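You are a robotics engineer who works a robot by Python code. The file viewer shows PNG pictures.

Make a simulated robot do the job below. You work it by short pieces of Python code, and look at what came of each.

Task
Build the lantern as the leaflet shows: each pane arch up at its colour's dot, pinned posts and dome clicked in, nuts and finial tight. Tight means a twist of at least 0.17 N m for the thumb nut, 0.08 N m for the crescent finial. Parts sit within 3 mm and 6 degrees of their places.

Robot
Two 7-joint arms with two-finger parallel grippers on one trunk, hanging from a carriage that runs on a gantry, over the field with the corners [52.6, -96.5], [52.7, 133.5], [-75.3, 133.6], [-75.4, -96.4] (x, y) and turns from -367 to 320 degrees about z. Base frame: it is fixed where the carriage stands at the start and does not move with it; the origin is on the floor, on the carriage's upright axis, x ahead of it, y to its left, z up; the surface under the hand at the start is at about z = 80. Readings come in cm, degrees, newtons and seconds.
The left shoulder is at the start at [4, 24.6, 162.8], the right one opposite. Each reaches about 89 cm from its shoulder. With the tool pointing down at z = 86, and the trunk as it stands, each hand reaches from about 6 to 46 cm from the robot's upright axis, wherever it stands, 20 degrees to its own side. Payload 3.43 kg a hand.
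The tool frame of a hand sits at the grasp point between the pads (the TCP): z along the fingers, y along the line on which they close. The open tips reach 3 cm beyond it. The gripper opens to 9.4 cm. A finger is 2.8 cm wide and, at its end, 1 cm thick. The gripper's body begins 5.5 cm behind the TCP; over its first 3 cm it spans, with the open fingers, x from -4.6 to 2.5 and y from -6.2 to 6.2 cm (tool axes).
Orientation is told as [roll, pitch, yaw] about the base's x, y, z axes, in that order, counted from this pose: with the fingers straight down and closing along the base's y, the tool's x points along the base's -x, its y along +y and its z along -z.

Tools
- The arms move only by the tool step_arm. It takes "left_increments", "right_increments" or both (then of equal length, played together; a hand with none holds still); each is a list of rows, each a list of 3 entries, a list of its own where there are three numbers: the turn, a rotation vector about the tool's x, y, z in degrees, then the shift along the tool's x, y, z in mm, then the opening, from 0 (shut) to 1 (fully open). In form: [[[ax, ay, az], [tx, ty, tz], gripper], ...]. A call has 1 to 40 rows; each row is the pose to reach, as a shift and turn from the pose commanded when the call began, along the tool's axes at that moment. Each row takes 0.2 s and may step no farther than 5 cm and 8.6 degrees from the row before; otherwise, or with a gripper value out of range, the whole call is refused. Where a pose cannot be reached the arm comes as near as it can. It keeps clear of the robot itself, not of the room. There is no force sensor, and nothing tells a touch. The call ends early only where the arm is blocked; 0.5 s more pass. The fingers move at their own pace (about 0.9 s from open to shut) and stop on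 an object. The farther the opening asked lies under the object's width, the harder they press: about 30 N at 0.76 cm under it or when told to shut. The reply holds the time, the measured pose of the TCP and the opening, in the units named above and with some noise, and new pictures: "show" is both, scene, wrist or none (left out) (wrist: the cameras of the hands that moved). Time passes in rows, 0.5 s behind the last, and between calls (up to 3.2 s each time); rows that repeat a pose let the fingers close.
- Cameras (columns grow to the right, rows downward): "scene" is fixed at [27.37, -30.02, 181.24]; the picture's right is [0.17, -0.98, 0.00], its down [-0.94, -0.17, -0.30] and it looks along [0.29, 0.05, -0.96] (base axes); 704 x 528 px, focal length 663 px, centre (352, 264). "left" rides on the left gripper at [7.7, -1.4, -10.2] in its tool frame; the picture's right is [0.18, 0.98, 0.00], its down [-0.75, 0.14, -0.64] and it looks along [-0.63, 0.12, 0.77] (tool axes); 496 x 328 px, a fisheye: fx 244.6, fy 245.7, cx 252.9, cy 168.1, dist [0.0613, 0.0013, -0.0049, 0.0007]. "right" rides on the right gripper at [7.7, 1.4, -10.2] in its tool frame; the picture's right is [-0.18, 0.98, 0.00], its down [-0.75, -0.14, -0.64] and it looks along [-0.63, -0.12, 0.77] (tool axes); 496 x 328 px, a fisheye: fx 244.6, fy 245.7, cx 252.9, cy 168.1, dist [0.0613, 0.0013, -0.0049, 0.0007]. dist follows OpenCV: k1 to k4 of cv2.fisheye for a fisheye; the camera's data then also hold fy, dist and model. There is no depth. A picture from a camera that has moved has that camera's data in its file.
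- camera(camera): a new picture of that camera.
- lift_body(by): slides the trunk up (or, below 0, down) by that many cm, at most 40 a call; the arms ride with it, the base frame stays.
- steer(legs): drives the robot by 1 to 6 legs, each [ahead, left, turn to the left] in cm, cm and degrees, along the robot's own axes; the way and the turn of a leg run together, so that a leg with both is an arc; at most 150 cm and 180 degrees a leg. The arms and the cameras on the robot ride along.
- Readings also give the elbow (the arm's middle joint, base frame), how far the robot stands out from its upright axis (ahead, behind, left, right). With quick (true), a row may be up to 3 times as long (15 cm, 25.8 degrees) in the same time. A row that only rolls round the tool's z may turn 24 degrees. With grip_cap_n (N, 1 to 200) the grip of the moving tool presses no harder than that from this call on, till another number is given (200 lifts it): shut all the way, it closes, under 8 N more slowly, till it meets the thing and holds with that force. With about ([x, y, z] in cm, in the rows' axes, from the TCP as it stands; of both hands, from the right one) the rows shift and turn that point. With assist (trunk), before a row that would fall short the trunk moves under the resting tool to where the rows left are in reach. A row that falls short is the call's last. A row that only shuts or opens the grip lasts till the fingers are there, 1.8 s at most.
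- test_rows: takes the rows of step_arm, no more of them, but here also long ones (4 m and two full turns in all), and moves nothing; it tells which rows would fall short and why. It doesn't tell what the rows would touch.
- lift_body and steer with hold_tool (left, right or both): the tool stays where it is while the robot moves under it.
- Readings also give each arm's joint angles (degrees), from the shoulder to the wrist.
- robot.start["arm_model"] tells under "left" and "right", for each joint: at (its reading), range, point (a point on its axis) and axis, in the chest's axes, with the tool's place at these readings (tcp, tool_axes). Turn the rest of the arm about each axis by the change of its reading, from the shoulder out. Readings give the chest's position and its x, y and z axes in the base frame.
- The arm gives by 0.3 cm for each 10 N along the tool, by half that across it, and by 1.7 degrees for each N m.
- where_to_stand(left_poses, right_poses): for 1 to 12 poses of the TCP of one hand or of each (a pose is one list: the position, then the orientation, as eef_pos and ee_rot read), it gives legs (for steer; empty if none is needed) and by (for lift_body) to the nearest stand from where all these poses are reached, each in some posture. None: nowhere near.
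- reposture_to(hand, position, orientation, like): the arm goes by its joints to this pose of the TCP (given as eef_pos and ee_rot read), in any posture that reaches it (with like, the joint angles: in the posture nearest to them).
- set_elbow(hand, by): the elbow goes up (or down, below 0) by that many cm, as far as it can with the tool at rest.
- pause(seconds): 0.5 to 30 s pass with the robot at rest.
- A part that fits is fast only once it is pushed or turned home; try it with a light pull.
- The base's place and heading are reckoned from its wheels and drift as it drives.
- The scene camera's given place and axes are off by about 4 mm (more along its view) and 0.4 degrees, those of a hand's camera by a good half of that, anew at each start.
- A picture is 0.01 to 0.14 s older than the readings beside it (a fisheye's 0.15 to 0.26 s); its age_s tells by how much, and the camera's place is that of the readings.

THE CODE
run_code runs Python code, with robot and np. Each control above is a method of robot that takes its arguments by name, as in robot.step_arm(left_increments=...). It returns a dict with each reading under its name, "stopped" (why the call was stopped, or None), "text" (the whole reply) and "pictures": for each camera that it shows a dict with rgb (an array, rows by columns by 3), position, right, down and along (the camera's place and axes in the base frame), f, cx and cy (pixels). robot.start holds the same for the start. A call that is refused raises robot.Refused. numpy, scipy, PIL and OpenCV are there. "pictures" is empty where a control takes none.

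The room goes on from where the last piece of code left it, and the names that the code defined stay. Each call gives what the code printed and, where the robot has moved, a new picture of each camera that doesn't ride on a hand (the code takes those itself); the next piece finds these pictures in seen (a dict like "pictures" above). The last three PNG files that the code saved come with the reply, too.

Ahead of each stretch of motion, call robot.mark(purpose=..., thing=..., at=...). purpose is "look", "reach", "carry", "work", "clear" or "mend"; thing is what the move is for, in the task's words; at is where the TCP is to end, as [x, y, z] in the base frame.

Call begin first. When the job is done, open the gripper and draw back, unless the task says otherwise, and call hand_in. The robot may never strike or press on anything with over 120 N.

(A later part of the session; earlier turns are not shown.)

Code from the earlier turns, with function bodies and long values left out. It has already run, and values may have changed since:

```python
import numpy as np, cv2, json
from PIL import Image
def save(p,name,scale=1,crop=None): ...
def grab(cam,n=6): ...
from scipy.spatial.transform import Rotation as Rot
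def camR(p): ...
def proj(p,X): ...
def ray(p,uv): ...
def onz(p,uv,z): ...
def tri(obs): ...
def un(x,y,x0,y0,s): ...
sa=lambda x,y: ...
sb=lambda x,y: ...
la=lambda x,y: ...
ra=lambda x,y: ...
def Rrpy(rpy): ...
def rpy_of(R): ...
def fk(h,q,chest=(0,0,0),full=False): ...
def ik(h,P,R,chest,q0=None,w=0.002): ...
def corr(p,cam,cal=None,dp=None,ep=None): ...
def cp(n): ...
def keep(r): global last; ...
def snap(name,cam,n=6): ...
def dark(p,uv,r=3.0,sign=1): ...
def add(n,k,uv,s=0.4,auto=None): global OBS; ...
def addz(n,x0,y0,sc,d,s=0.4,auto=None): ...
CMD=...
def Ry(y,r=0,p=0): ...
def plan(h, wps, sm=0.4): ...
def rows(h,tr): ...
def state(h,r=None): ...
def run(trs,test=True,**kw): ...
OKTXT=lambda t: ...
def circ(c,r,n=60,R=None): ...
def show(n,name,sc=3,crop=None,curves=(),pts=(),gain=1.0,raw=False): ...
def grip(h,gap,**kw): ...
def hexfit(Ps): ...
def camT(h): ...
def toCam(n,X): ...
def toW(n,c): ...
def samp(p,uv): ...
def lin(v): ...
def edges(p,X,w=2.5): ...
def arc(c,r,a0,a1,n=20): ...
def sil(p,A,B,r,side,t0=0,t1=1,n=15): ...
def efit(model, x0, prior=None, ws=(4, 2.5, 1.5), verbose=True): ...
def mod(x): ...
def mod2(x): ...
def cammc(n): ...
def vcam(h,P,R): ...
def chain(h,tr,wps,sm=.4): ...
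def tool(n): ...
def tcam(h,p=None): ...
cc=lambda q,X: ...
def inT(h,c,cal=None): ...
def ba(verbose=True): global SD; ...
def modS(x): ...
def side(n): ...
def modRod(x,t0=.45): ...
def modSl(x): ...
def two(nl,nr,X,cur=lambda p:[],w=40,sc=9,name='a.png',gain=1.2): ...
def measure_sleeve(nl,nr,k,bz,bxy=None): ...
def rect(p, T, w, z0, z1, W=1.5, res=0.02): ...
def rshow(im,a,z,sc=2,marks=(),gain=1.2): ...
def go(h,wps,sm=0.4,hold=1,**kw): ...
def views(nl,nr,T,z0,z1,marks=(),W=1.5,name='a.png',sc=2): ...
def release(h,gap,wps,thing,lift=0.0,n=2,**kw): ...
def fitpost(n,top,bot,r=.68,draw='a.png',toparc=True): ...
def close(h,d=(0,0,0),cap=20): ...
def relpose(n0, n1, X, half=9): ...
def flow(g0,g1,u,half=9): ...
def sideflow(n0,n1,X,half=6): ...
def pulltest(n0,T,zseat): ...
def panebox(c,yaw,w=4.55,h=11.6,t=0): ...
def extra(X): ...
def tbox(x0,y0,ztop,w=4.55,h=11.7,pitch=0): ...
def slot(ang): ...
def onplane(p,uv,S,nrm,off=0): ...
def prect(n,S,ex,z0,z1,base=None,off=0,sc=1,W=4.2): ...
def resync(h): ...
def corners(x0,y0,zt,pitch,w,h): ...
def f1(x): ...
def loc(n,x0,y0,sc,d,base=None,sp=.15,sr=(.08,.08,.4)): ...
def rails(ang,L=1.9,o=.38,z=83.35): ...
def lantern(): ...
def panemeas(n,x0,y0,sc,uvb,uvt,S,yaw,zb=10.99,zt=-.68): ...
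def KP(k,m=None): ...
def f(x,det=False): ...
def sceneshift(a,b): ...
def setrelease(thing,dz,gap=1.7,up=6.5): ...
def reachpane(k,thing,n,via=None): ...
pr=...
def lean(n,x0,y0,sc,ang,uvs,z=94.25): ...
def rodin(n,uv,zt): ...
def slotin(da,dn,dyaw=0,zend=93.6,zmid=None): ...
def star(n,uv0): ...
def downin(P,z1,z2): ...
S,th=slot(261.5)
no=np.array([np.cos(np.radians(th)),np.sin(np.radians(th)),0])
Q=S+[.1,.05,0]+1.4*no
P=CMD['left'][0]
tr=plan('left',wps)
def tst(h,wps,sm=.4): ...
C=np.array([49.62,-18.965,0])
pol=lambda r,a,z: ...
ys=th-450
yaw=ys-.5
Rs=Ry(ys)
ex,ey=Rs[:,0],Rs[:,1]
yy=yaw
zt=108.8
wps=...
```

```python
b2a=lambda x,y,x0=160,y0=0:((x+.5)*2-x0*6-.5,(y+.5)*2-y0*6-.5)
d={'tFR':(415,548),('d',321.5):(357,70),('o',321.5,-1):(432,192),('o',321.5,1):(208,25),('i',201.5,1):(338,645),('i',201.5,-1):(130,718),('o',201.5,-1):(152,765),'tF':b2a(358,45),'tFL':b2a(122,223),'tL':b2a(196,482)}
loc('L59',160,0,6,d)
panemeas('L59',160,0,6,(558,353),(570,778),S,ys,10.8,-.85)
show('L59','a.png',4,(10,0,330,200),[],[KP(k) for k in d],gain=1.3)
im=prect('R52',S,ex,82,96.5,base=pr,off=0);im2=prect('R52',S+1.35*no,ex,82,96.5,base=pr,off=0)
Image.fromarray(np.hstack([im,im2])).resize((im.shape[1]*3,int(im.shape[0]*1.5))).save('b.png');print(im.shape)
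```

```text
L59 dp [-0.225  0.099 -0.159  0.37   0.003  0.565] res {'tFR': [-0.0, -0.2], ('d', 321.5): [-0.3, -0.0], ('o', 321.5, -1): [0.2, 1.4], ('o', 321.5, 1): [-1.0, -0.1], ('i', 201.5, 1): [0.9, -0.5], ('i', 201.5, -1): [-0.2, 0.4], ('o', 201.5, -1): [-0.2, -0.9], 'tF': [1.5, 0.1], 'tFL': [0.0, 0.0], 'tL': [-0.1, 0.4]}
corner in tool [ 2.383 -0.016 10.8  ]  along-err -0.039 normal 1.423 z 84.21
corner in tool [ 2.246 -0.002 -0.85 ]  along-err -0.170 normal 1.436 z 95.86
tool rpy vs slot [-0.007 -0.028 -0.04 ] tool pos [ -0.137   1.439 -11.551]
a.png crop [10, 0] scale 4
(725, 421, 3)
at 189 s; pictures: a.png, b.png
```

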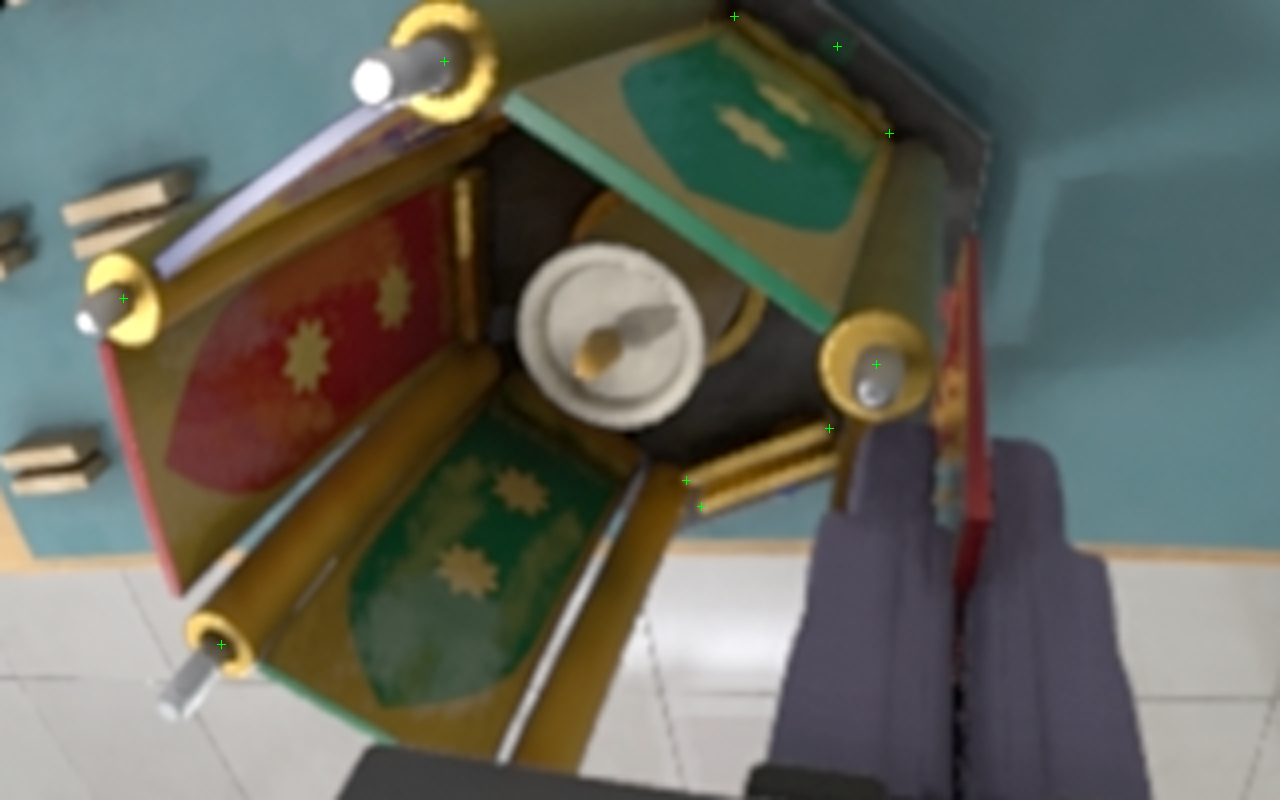

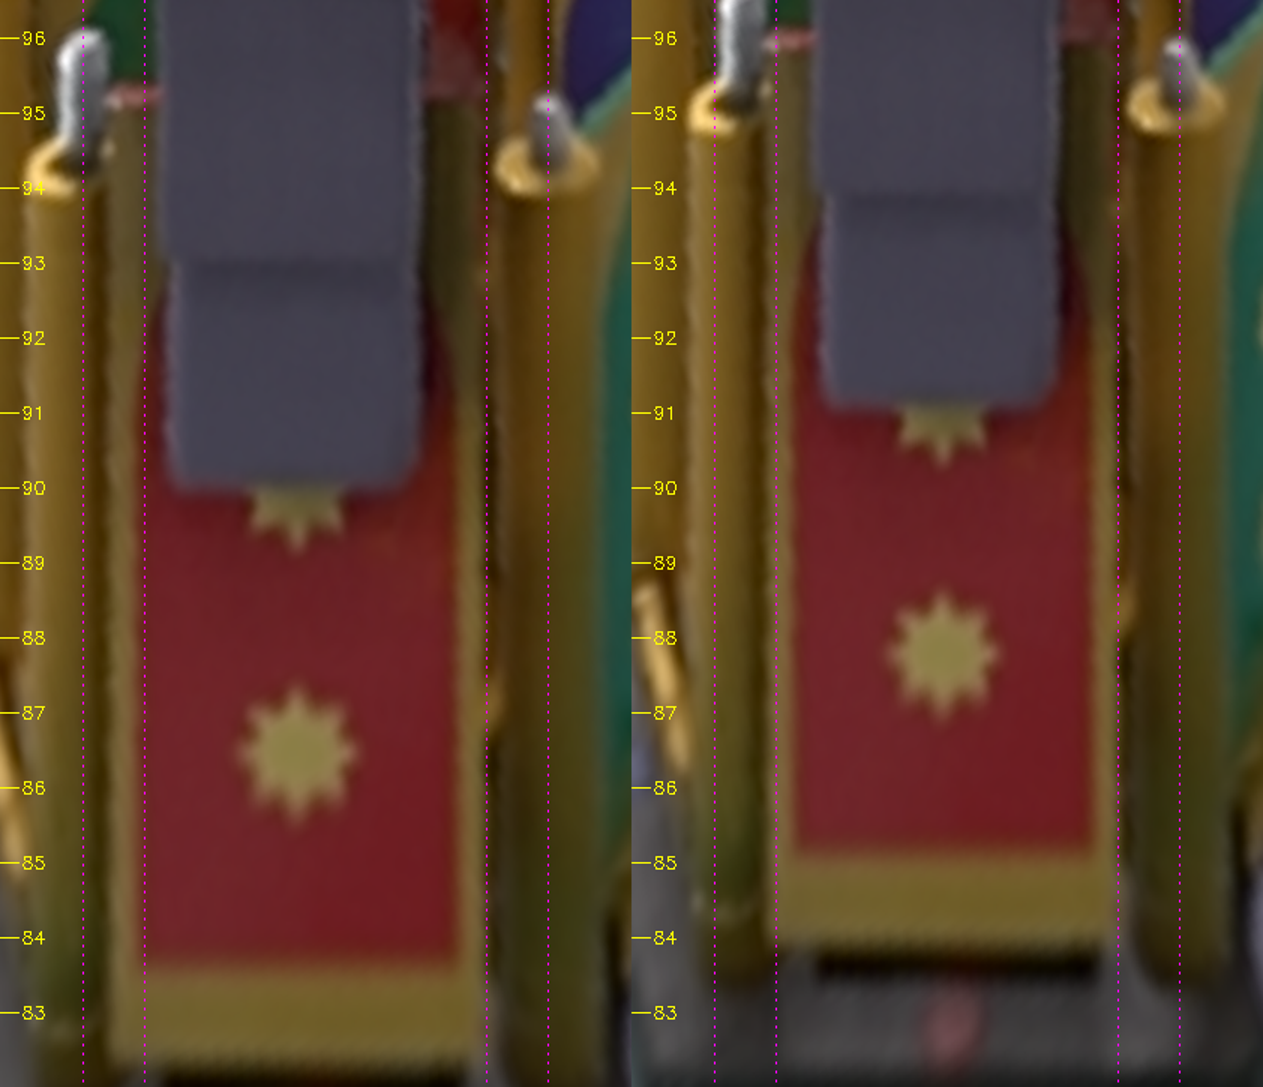

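```python
P,R,g=CMD['left'];da,dn=.05,-1.42
P1=P+da*ex+.3*dn*ey;P2=P+da*ex+dn*ey
go('left',[(P1,None,None,2.5),(P2,None,None,2.5),(P2+[0,0,-.2],None,None,1)],hold=1)
snap('L60','left');snap('R53','right')
show('L60','a.png',6,(160,0,330,170),gain=1.3);show('L60','c.png',3,gain=1.3)
im=prect('R53',S,ex,82,96.5,base=pr,off=0)
Image.fromarray(im).resize((im.shape[1]*2,int(im.shape[0]*1.5))).save('b.png')
```

```text
rows 7 t 190.8 stopped None
left cmd [ 48.976 -24.215  95.1  ] [  0.      0.    170.974] | meas-cmd [-0.096 -0.025 -0.1  ] [-0.494  0.079 -0.074] gap 0.66 q [64.5, -5.1, -124.0, 82.1, -55.2, -21.0, -10.9] chestz 153.4
a.png crop [160, 0] scale 6
c.png crop [0, 0] scale 3
at 191 s; pictures: scene, a.png, c.png, b.png
```

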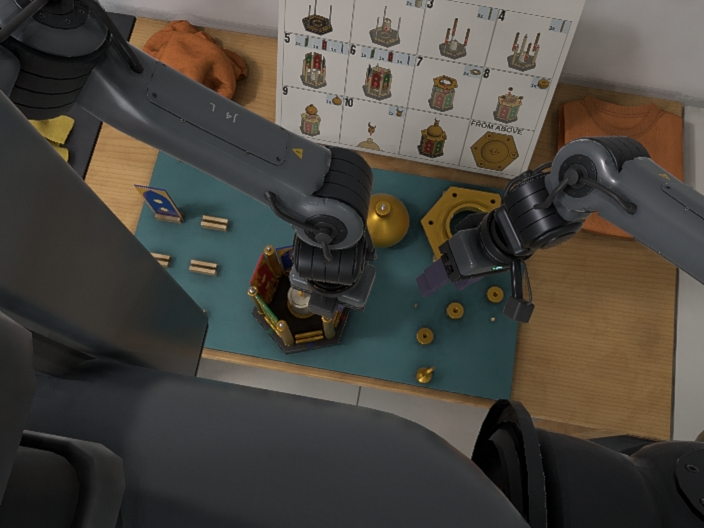

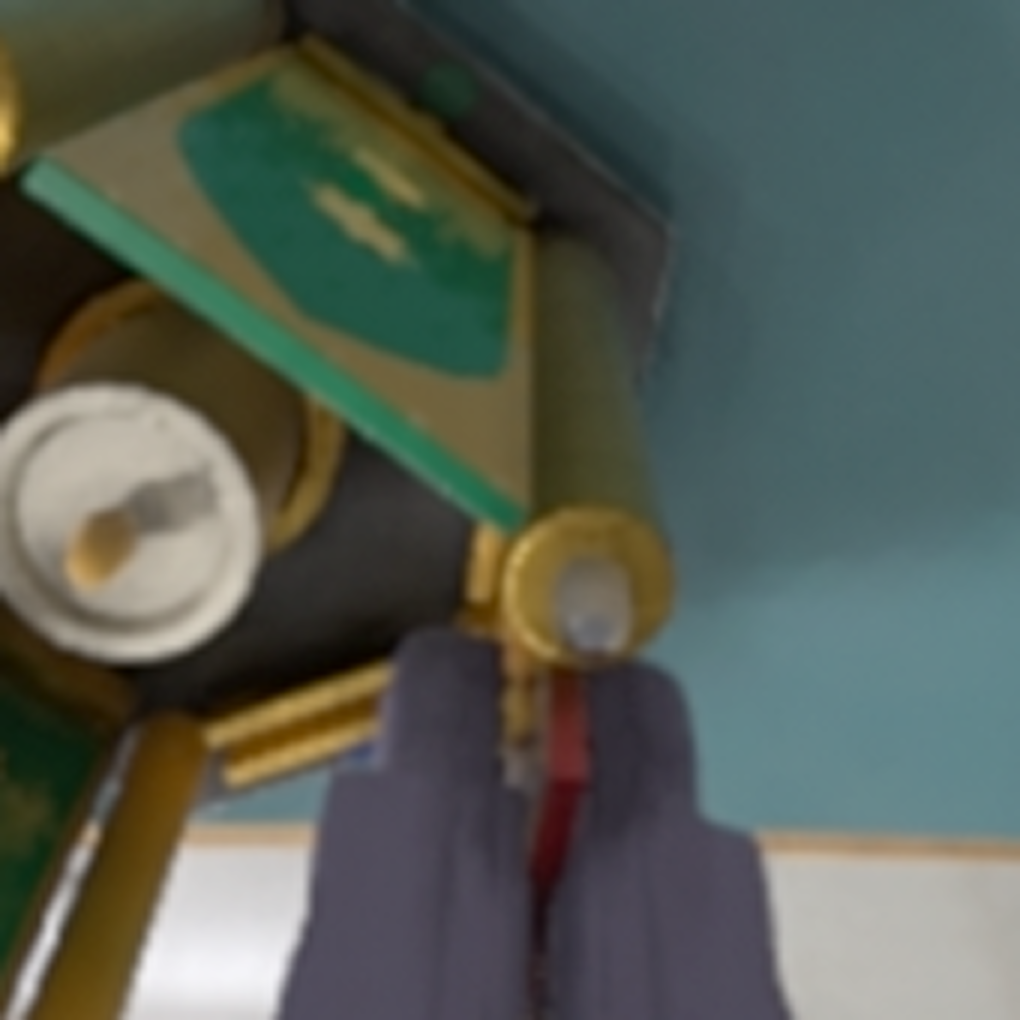

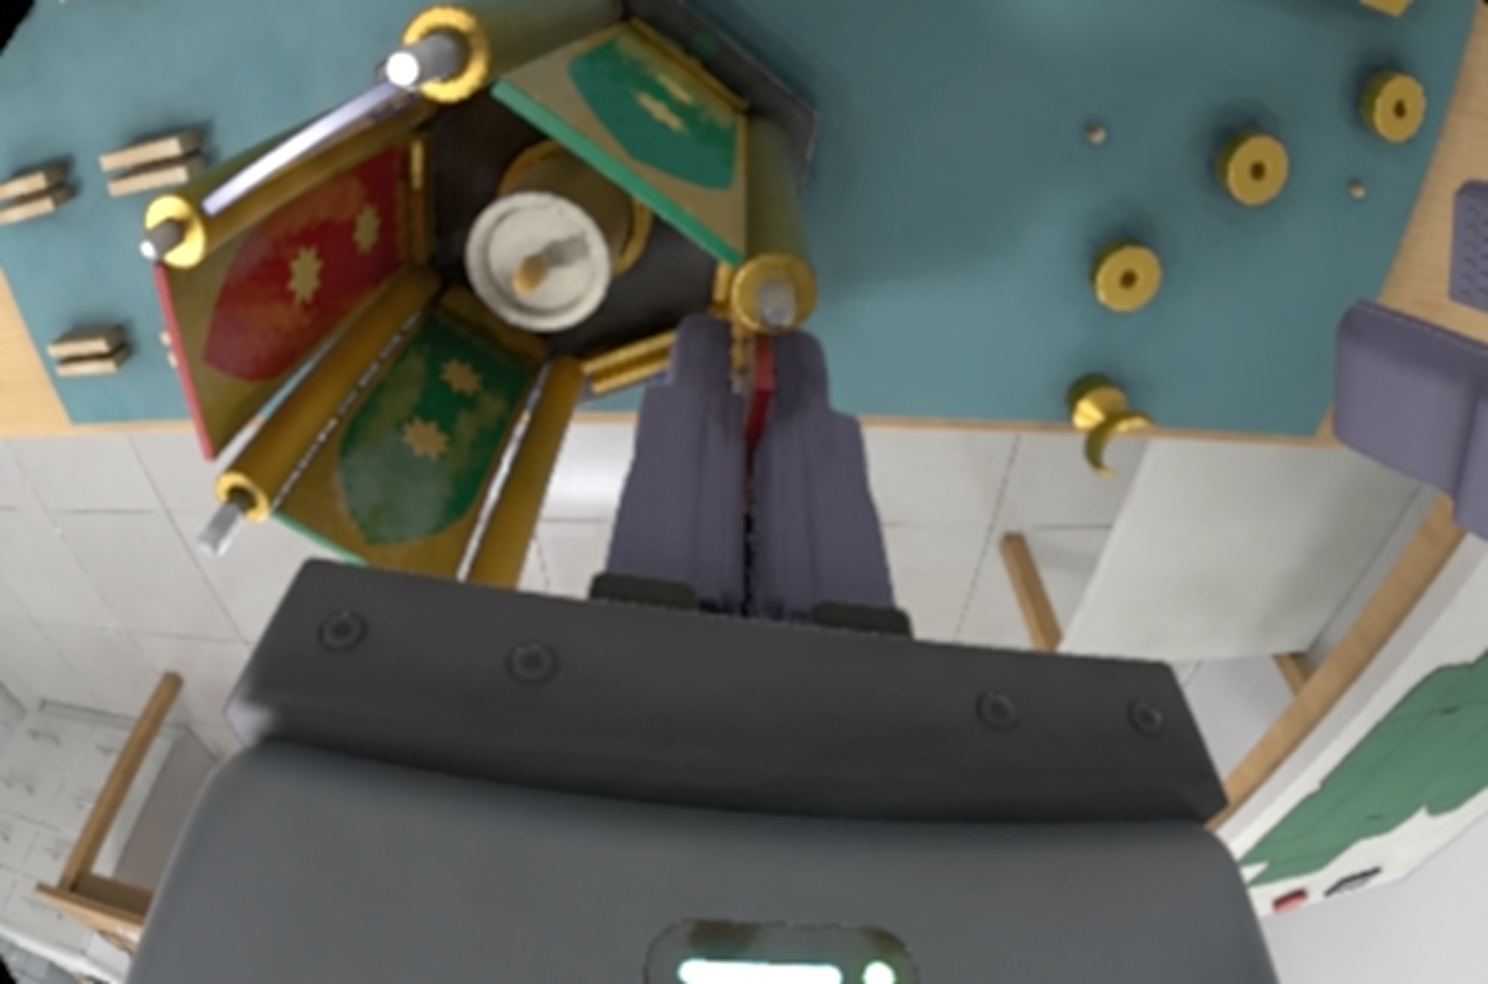

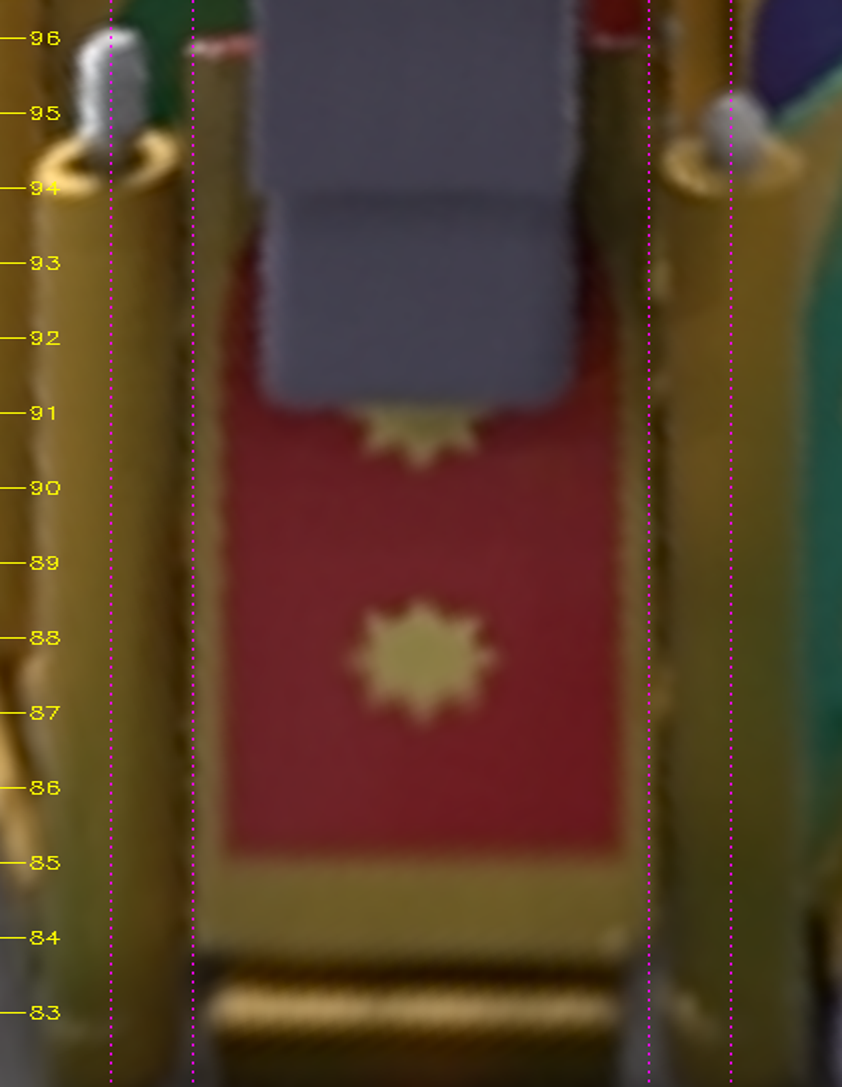

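```python
d={'tFR':(588,587),('d',321.5):(450,87),('o',321.5,-1):(530,213),('o',321.5,1):(305,42),('i',201.5,-1):(210,738),('o',201.5,-1):(228,778),'tF':b2a(446,52),'tFL':b2a(177,232),'tL':b2a(243,496)}
loc('L60',160,0,6,d)
panemeas('L60',160,0,6,(558,353),(570,778),S,ys,10.8,-.85)
```

```text
L60 dp [-0.064 -0.032 -0.064  0.298 -0.002  0.44 ] res {'tFR': [0.1, -0.3], ('d', 321.5): [-0.1, 0.1], ('o', 321.5, -1): [-0.1, 1.3], ('o', 321.5, 1): [-0.9, -0.4], ('i', 201.5, -1): [-0.4, -0.1], ('o', 201.5, -1): [0.2, -0.2], 'tF': [0.3, 0.3], 'tFL': [-0.6, -0.4], 'tL': [0.4, 0.6]}
corner in tool [ 2.384 -0.017 10.8  ]  along-err -0.001 normal 0.018 z 84.09
corner in tool [ 2.247 -0.002 -0.85 ]  along-err -0.134 normal 0.004 z 95.74
tool rpy vs slot [-0.137 -0.019  0.082] tool pos [ -0.101   0.005 -11.427]
at 191 s; pictures: none, as the robot has not moved
```

```python
downin(CMD['left'][0].copy(),94.15,93.5)
snap('L61','left');snap('R54','right')
show('L61','a.png',6,(160,0,330,170),gain=1.3)
im=prect('R54',S,ex,82,96.5,base=pr,off=0)
Image.fromarray(im).resize((im.shape[1]*2,int(im.shape[0]*1.5))).save('b.png')
```

```text
rows 6 t 192.1 stopped None
left cmd [ 48.976 -24.215  94.15 ] [  0.      0.    170.974] | meas-cmd [-0.146 -0.065 -0.13 ] [-0.494  0.079 -0.074] gap 0.66 q [63.4, -5.6, -124.7, 80.1, -54.0, -20.9, -12.2] chestz 153.4
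dz -0.13000000000000966 -0.21000000000000796
rows 5 t 193.2 stopped None
left cmd [ 48.976 -24.215  93.5  ] [  0.      0.    170.974] | meas-cmd [ 0.034 -0.025  0.01 ] [-0.593  0.095 -0.074] gap 0.66 q [62.7, -5.8, -125.1, 79.0, -53.3, -20.9, -12.9] chestz 153.41
a.png crop [160, 0] scale 6
at 193 s; pictures: scene, a.png, b.png
```

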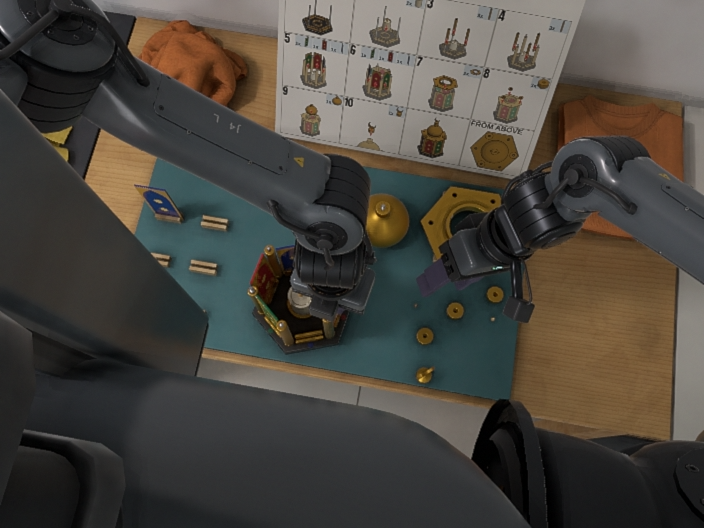

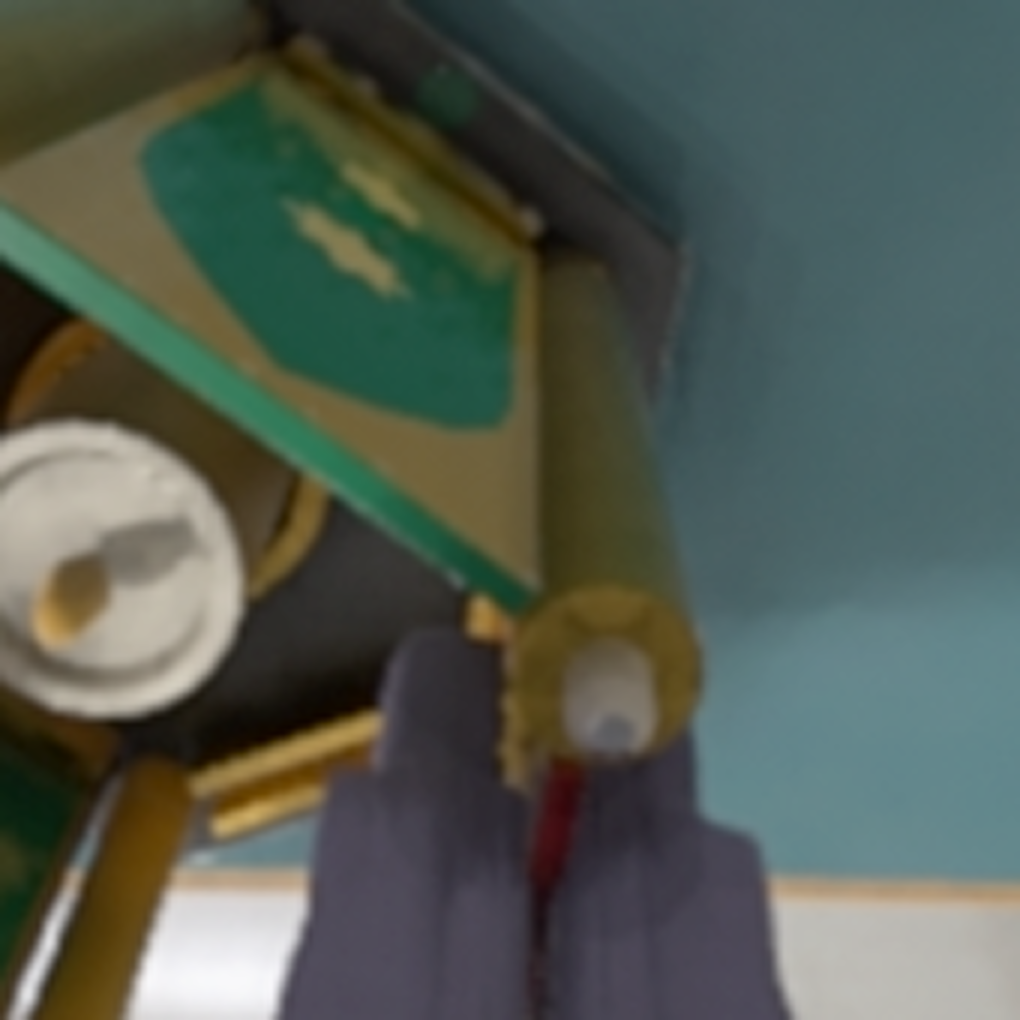

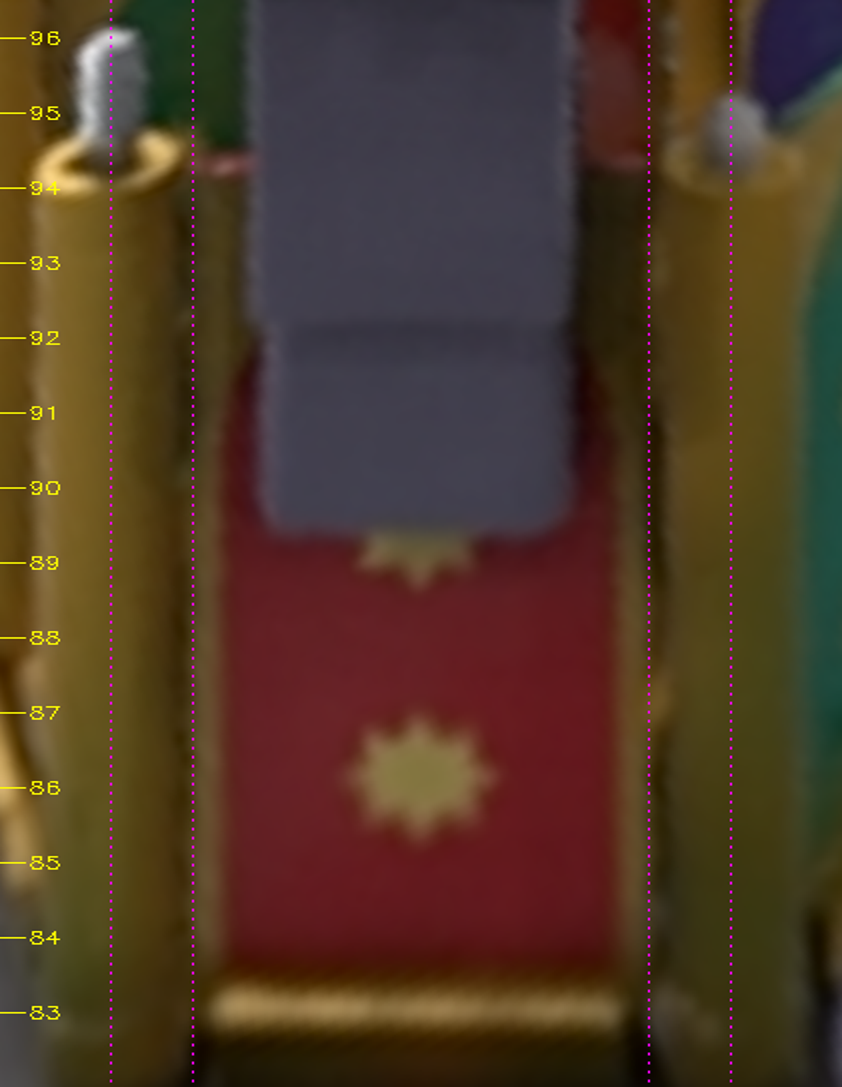

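```python
S8,th8=slot(81.5);G=S8+[.1,.08,0];G[2]=95.8
P,R,g=CMD['left'];robot.mark(purpose='clear',thing='red pane',at=[P[0],P[1],100])
tr=[(P,R,1.7)]*2;run({'left':chain('left',tr,[((P[0],P[1],99.9),None,None,13)])})
snap('L62','left');snap('R55','right')
robot.mark(purpose='mend',thing='leaning red pane',at=G.tolist())
go('left',[((P[0]+.3,P[1]+2,100.3),None,None,12),((G[0],G[1]-.8,100.2),None,2.4,14),((G[0],G[1],99),None,None,8),(G,None,None,7)],hold=2)
snap('L63','left');snap('R56','right')
show('L63','a.png',6,(160,0,330,200),gain=1.3);show('L63','b.png',3,gain=1.3);show('L62','c.png',3,gain=1.3)
```

```text
rows 7 t 195.4 stopped None
left cmd [ 48.976 -24.215  99.9  ] [  0.      0.    170.974] | meas-cmd [ 0.134  0.135 -0.06 ] [-0.51  -0.02  -0.074] gap 1.67 q [68.9, -2.9, -119.8, 90.4, -61.0, -21.3, -5.9] chestz 153.4
rows 11 t 197.6 stopped None
left cmd [ 50.516 -13.574  95.8  ] [  0.      0.    170.974] | meas-cmd [-0.046  0.044 -0.08 ] [ 0.016  0.099 -0.074] gap 2.35 q [68.5, 11.3, -126.3, 95.0, -50.8, -24.2, -17.3] chestz 153.45
a.png crop [160, 0] scale 6
b.png crop [0, 0] scale 3
c.png crop [0, 0] scale 3
at 198 s; pictures: scene, a.png, b.png, c.png
```

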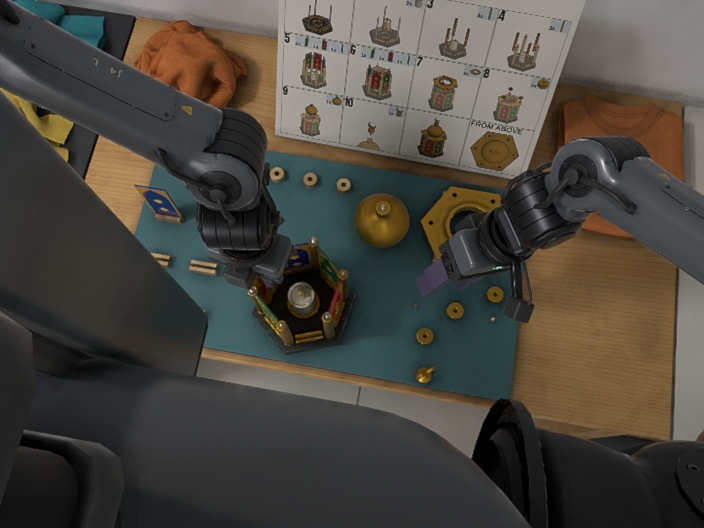

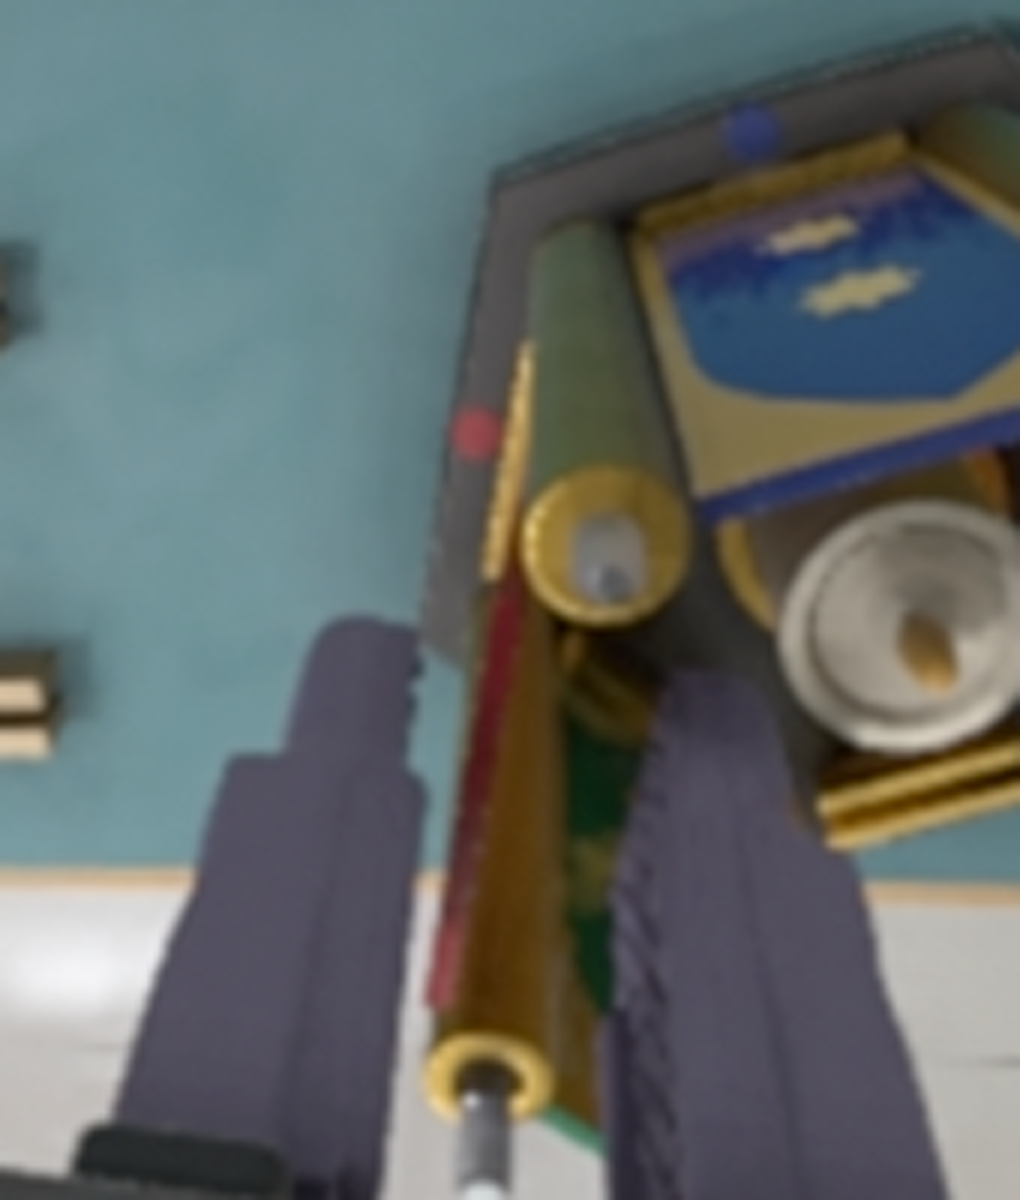

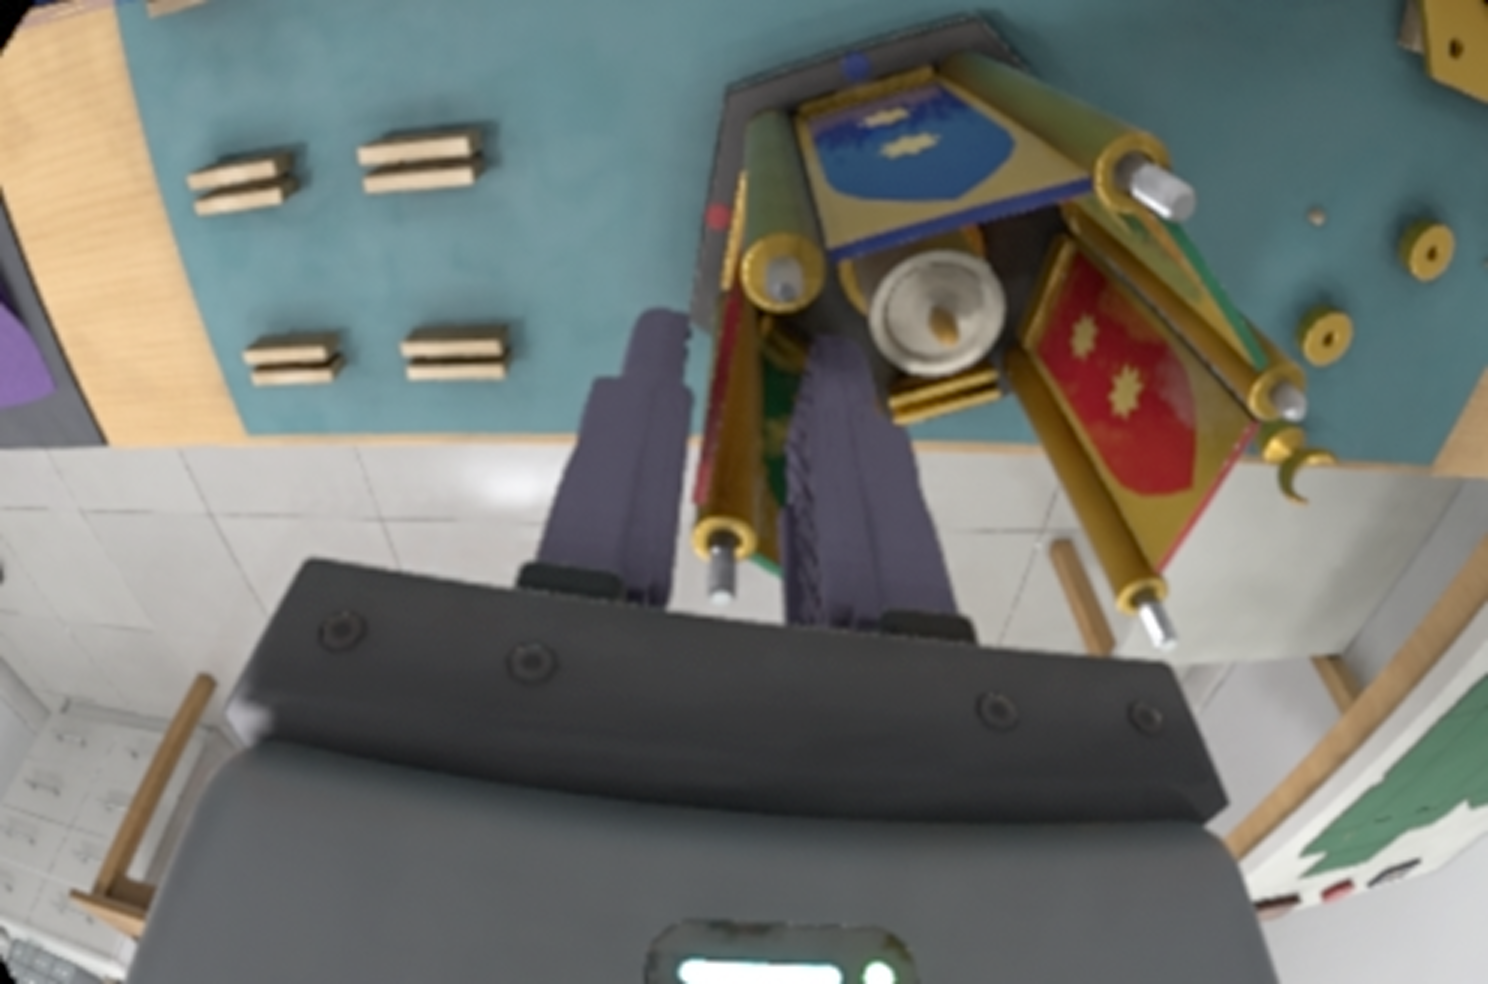

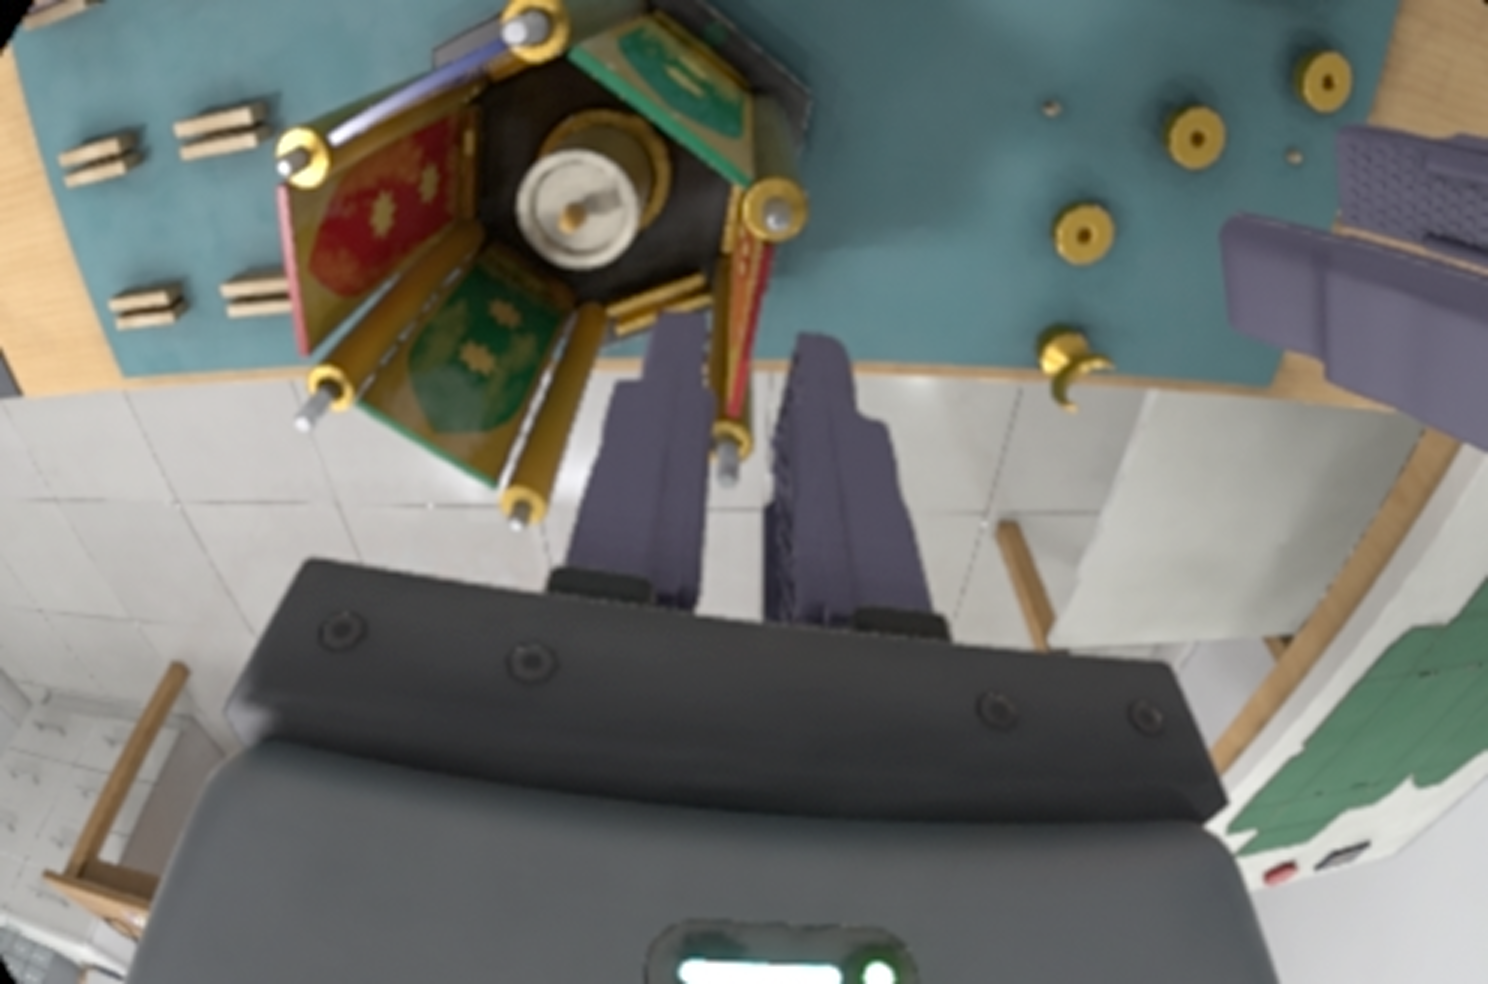

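```python
d={'tFL':(608,545),'tL':(488,1080),('d',81.5):(478,433),('d',21.5):(752,130),'tF':b2a(1130,172),'tFR':b2a(1276,396),'tR':b2a(1141,597),('i',201.5,-1):(822,805),('o',201.5,-1):(828,840),('i',201.5,1):b2a(995,374),('o',201.5,1):b2a(998,395)}
loc('L63',160,0,6,d);Pt,Rt_=tool('L63');print((Pt-S8)@Ry(th8-270),np.degrees(Rot.from_matrix(Ry(th8-270).T@Rt_).as_rotvec()))
lean('L63',160,0,6,81.5,[(440,1005),(508,590)]);lean('L63',0,0,3,21.5,[(830,255),(1090,183)]);lean('L63',0,0,3,321.5,[(1172,225),(1262,362)]);lean('L63',0,0,3,261.5,[(1255,422),(1160,570)])
```

```text
L63 dp [-0.286  0.214 -0.193  0.063  0.065  0.946] res {'tFL': [-0.3, -0.4], 'tL': [-0.1, 0.2], ('d', 81.5): [-0.1, 0.2], ('d', 21.5): [0.1, 0.7], 'tF': [1.4, 1.3], 'tFR': [-0.4, -1.3], 'tR': [0.2, -0.9], ('i', 201.5, -1): [-1.0, 0.4], ('o', 201.5, -1): [-0.3, 0.6], ('i', 201.5, 1): [0.4, -0.1], ('o', 201.5, 1): [0.5, -0.8]}
[ -0.232  -0.117 -12.079] [ 0.081  0.008 -0.36 ]
pane 81.5 top corner along 2.17 outward 0.65
pane 81.5 top corner along -2.50 outward 0.74
pane 21.5 top corner along 2.27 outward 0.01
pane 21.5 top corner along -2.30 outward 0.04
pane 321.5 top corner along 1.83 outward 0.05
pane 321.5 top corner along -2.20 outward 0.10
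pane 261.5 top corner along 2.28 outward 0.01
pane 261.5 top corner along -2.25 outward 0.08
at 198 s; pictures: none, as the robot has not moved
```

```python
R8_=Ry(th8-270);dd=R8_[:,0]*.15+R8_[:,1]*.14
close('left',dd,cap=10)
setrelease('leaning red pane',0,gap=1.7,up=4.2)
snap('L64','left');show('L64','a.png',6,(160,0,330,200),gain=1.3)
```

```text
rows 2 t 199.3 stopped None
left cmd [ 50.644 -13.734  95.8  ] [  0.      0.    170.974] | meas-cmd [ 0.036  0.094 -0.07 ] [-0.099  0.016 -0.074] gap 0.21 q [68.5, 11.2, -126.2, 94.8, -50.9, -24.1, -17.3] chestz 153.45
rows 6 t 201.3 stopped None
left cmd [ 50.644 -13.734 100.   ] [  0.      0.    170.974] | meas-cmd [ 0.006  0.264 -0.22 ] [-0.099  0.016 -0.074] gap 1.73 q [72.5, 13.2, -123.6, 102.0, -55.9, -24.1, -12.8] chestz 153.45
a.png crop [160, 0] scale 6
at 201 s; pictures: scene, a.png
```

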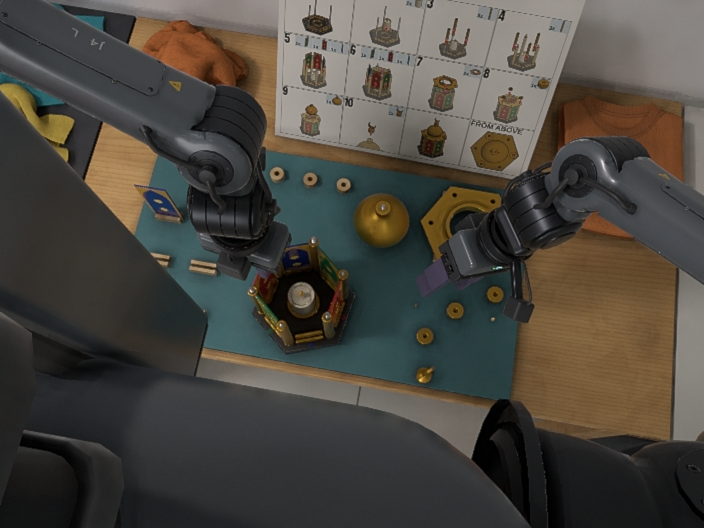

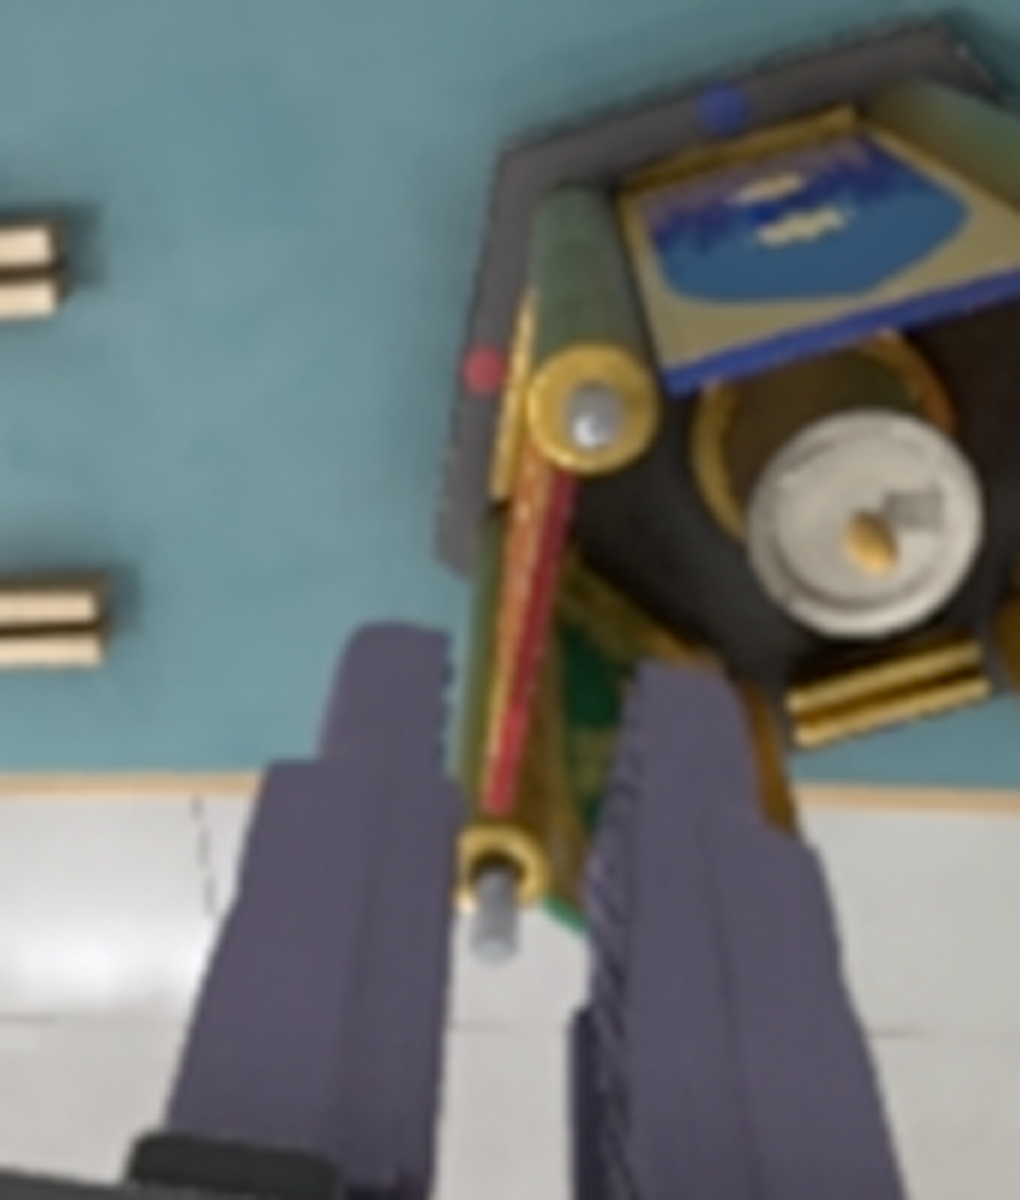

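```python
reachpane('b3','blue pane','L65',-140)
```

```text
rows 19 t 205.6 stopped None
left cmd [60.188  5.121 92.   ] [  0.   0. -90.] | meas-cmd [-0.128  0.009 -0.19 ] [-0.2  0.  -0.1] gap 2.43 q [60.0, 36.5, -112.6, 81.2, -45.8, -17.4, 42.2] chestz 153.43
a.png crop [190, 20] scale 6
at 206 s; pictures: scene, a.png
```

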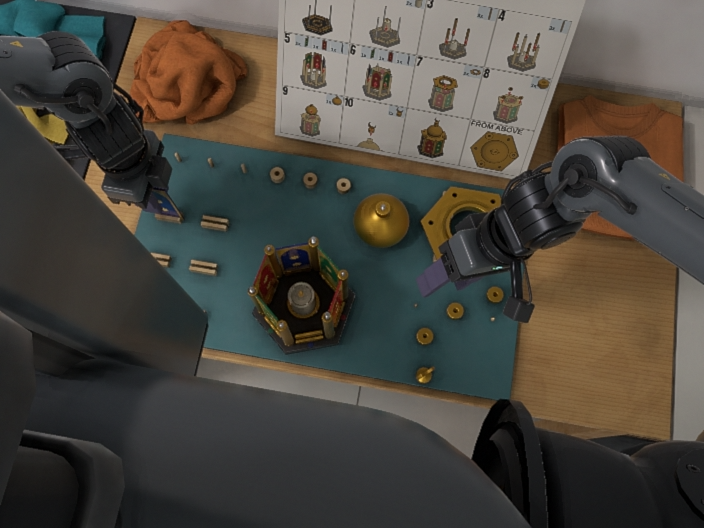

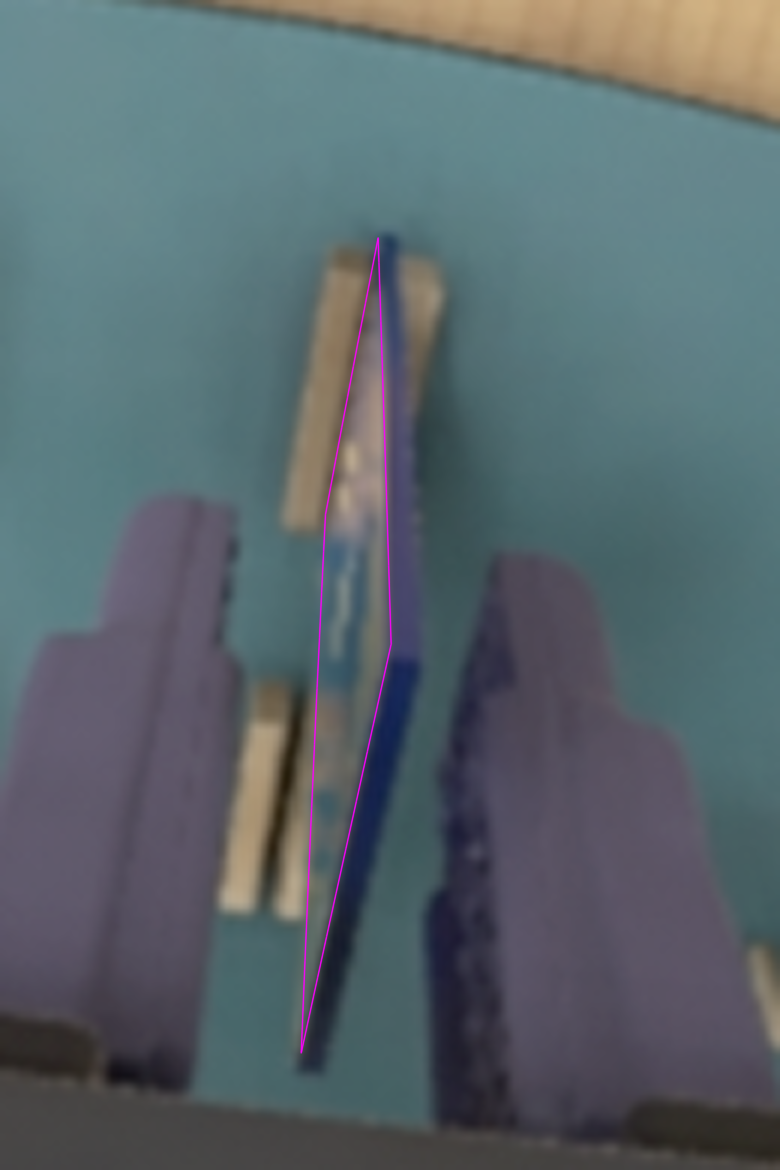

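```python
close('left',(.08,0,0),cap=20)
S,th=slot(201.5);ys=th-270;yaw=ys-.55;no=np.array([np.cos(np.radians(th)),np.sin(np.radians(th)),0]);Rs=Ry(ys);ex,ey=Rs[:,0],Rs[:,1]
Q=S+[.1,.08,0]+1.4*no;P=CMD['left'][0]
robot.mark(purpose='carry',thing='blue pane',at=[S[0],S[1],93.5])
wps=[((P[0],P[1],95.3),None,None,8),((57,3,96),None,None,16),((45,-6,96),-100,None,20),(pol(10.5,150,95.6),-104,None,18),(pol(10,175,95.3),-92,None,14),(pol(9.4,195,95.3),-75,None,10),(pol(8.2,201,95.3),yaw,None,6),((Q[0],Q[1],95.3),yaw,None,4)]
go('left',wps,hold=2)
snap('L66','left');snap('R57','right')
show('L66','a.png',6,(160,0,330,170),gain=1.3);show('L66','b.png',3,gain=1.3);show(side('R57'),'c.png',6,(280,10,470,160),gain=1.3)
```

```text
rows 2 t 206.7 stopped None
left cmd [60.268  5.121 92.   ] [  0.   0. -90.] | meas-cmd [-0.108 -0.161 -0.06 ] [-0.4  0.1 -0.1] gap 0.7 q [60.0, 36.4, -112.5, 81.0, -45.8, -17.3, 42.2] chestz 153.43
rows 21 t 211.0 stopped None
left cmd [ 43.419 -21.364  95.3  ] [  0.      0.    -69.076] | meas-cmd [-0.079  0.014  0.01 ] [-0.129  0.058 -0.324] gap 0.7 q [44.7, 8.0, -101.8, 89.7, -69.7, -44.6, 98.5] chestz 153.56
a.png crop [160, 0] scale 6
b.png crop [0, 0] scale 3
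c.png crop [280, 10] scale 6
at 211 s; pictures: scene, a.png, b.png, c.png
```

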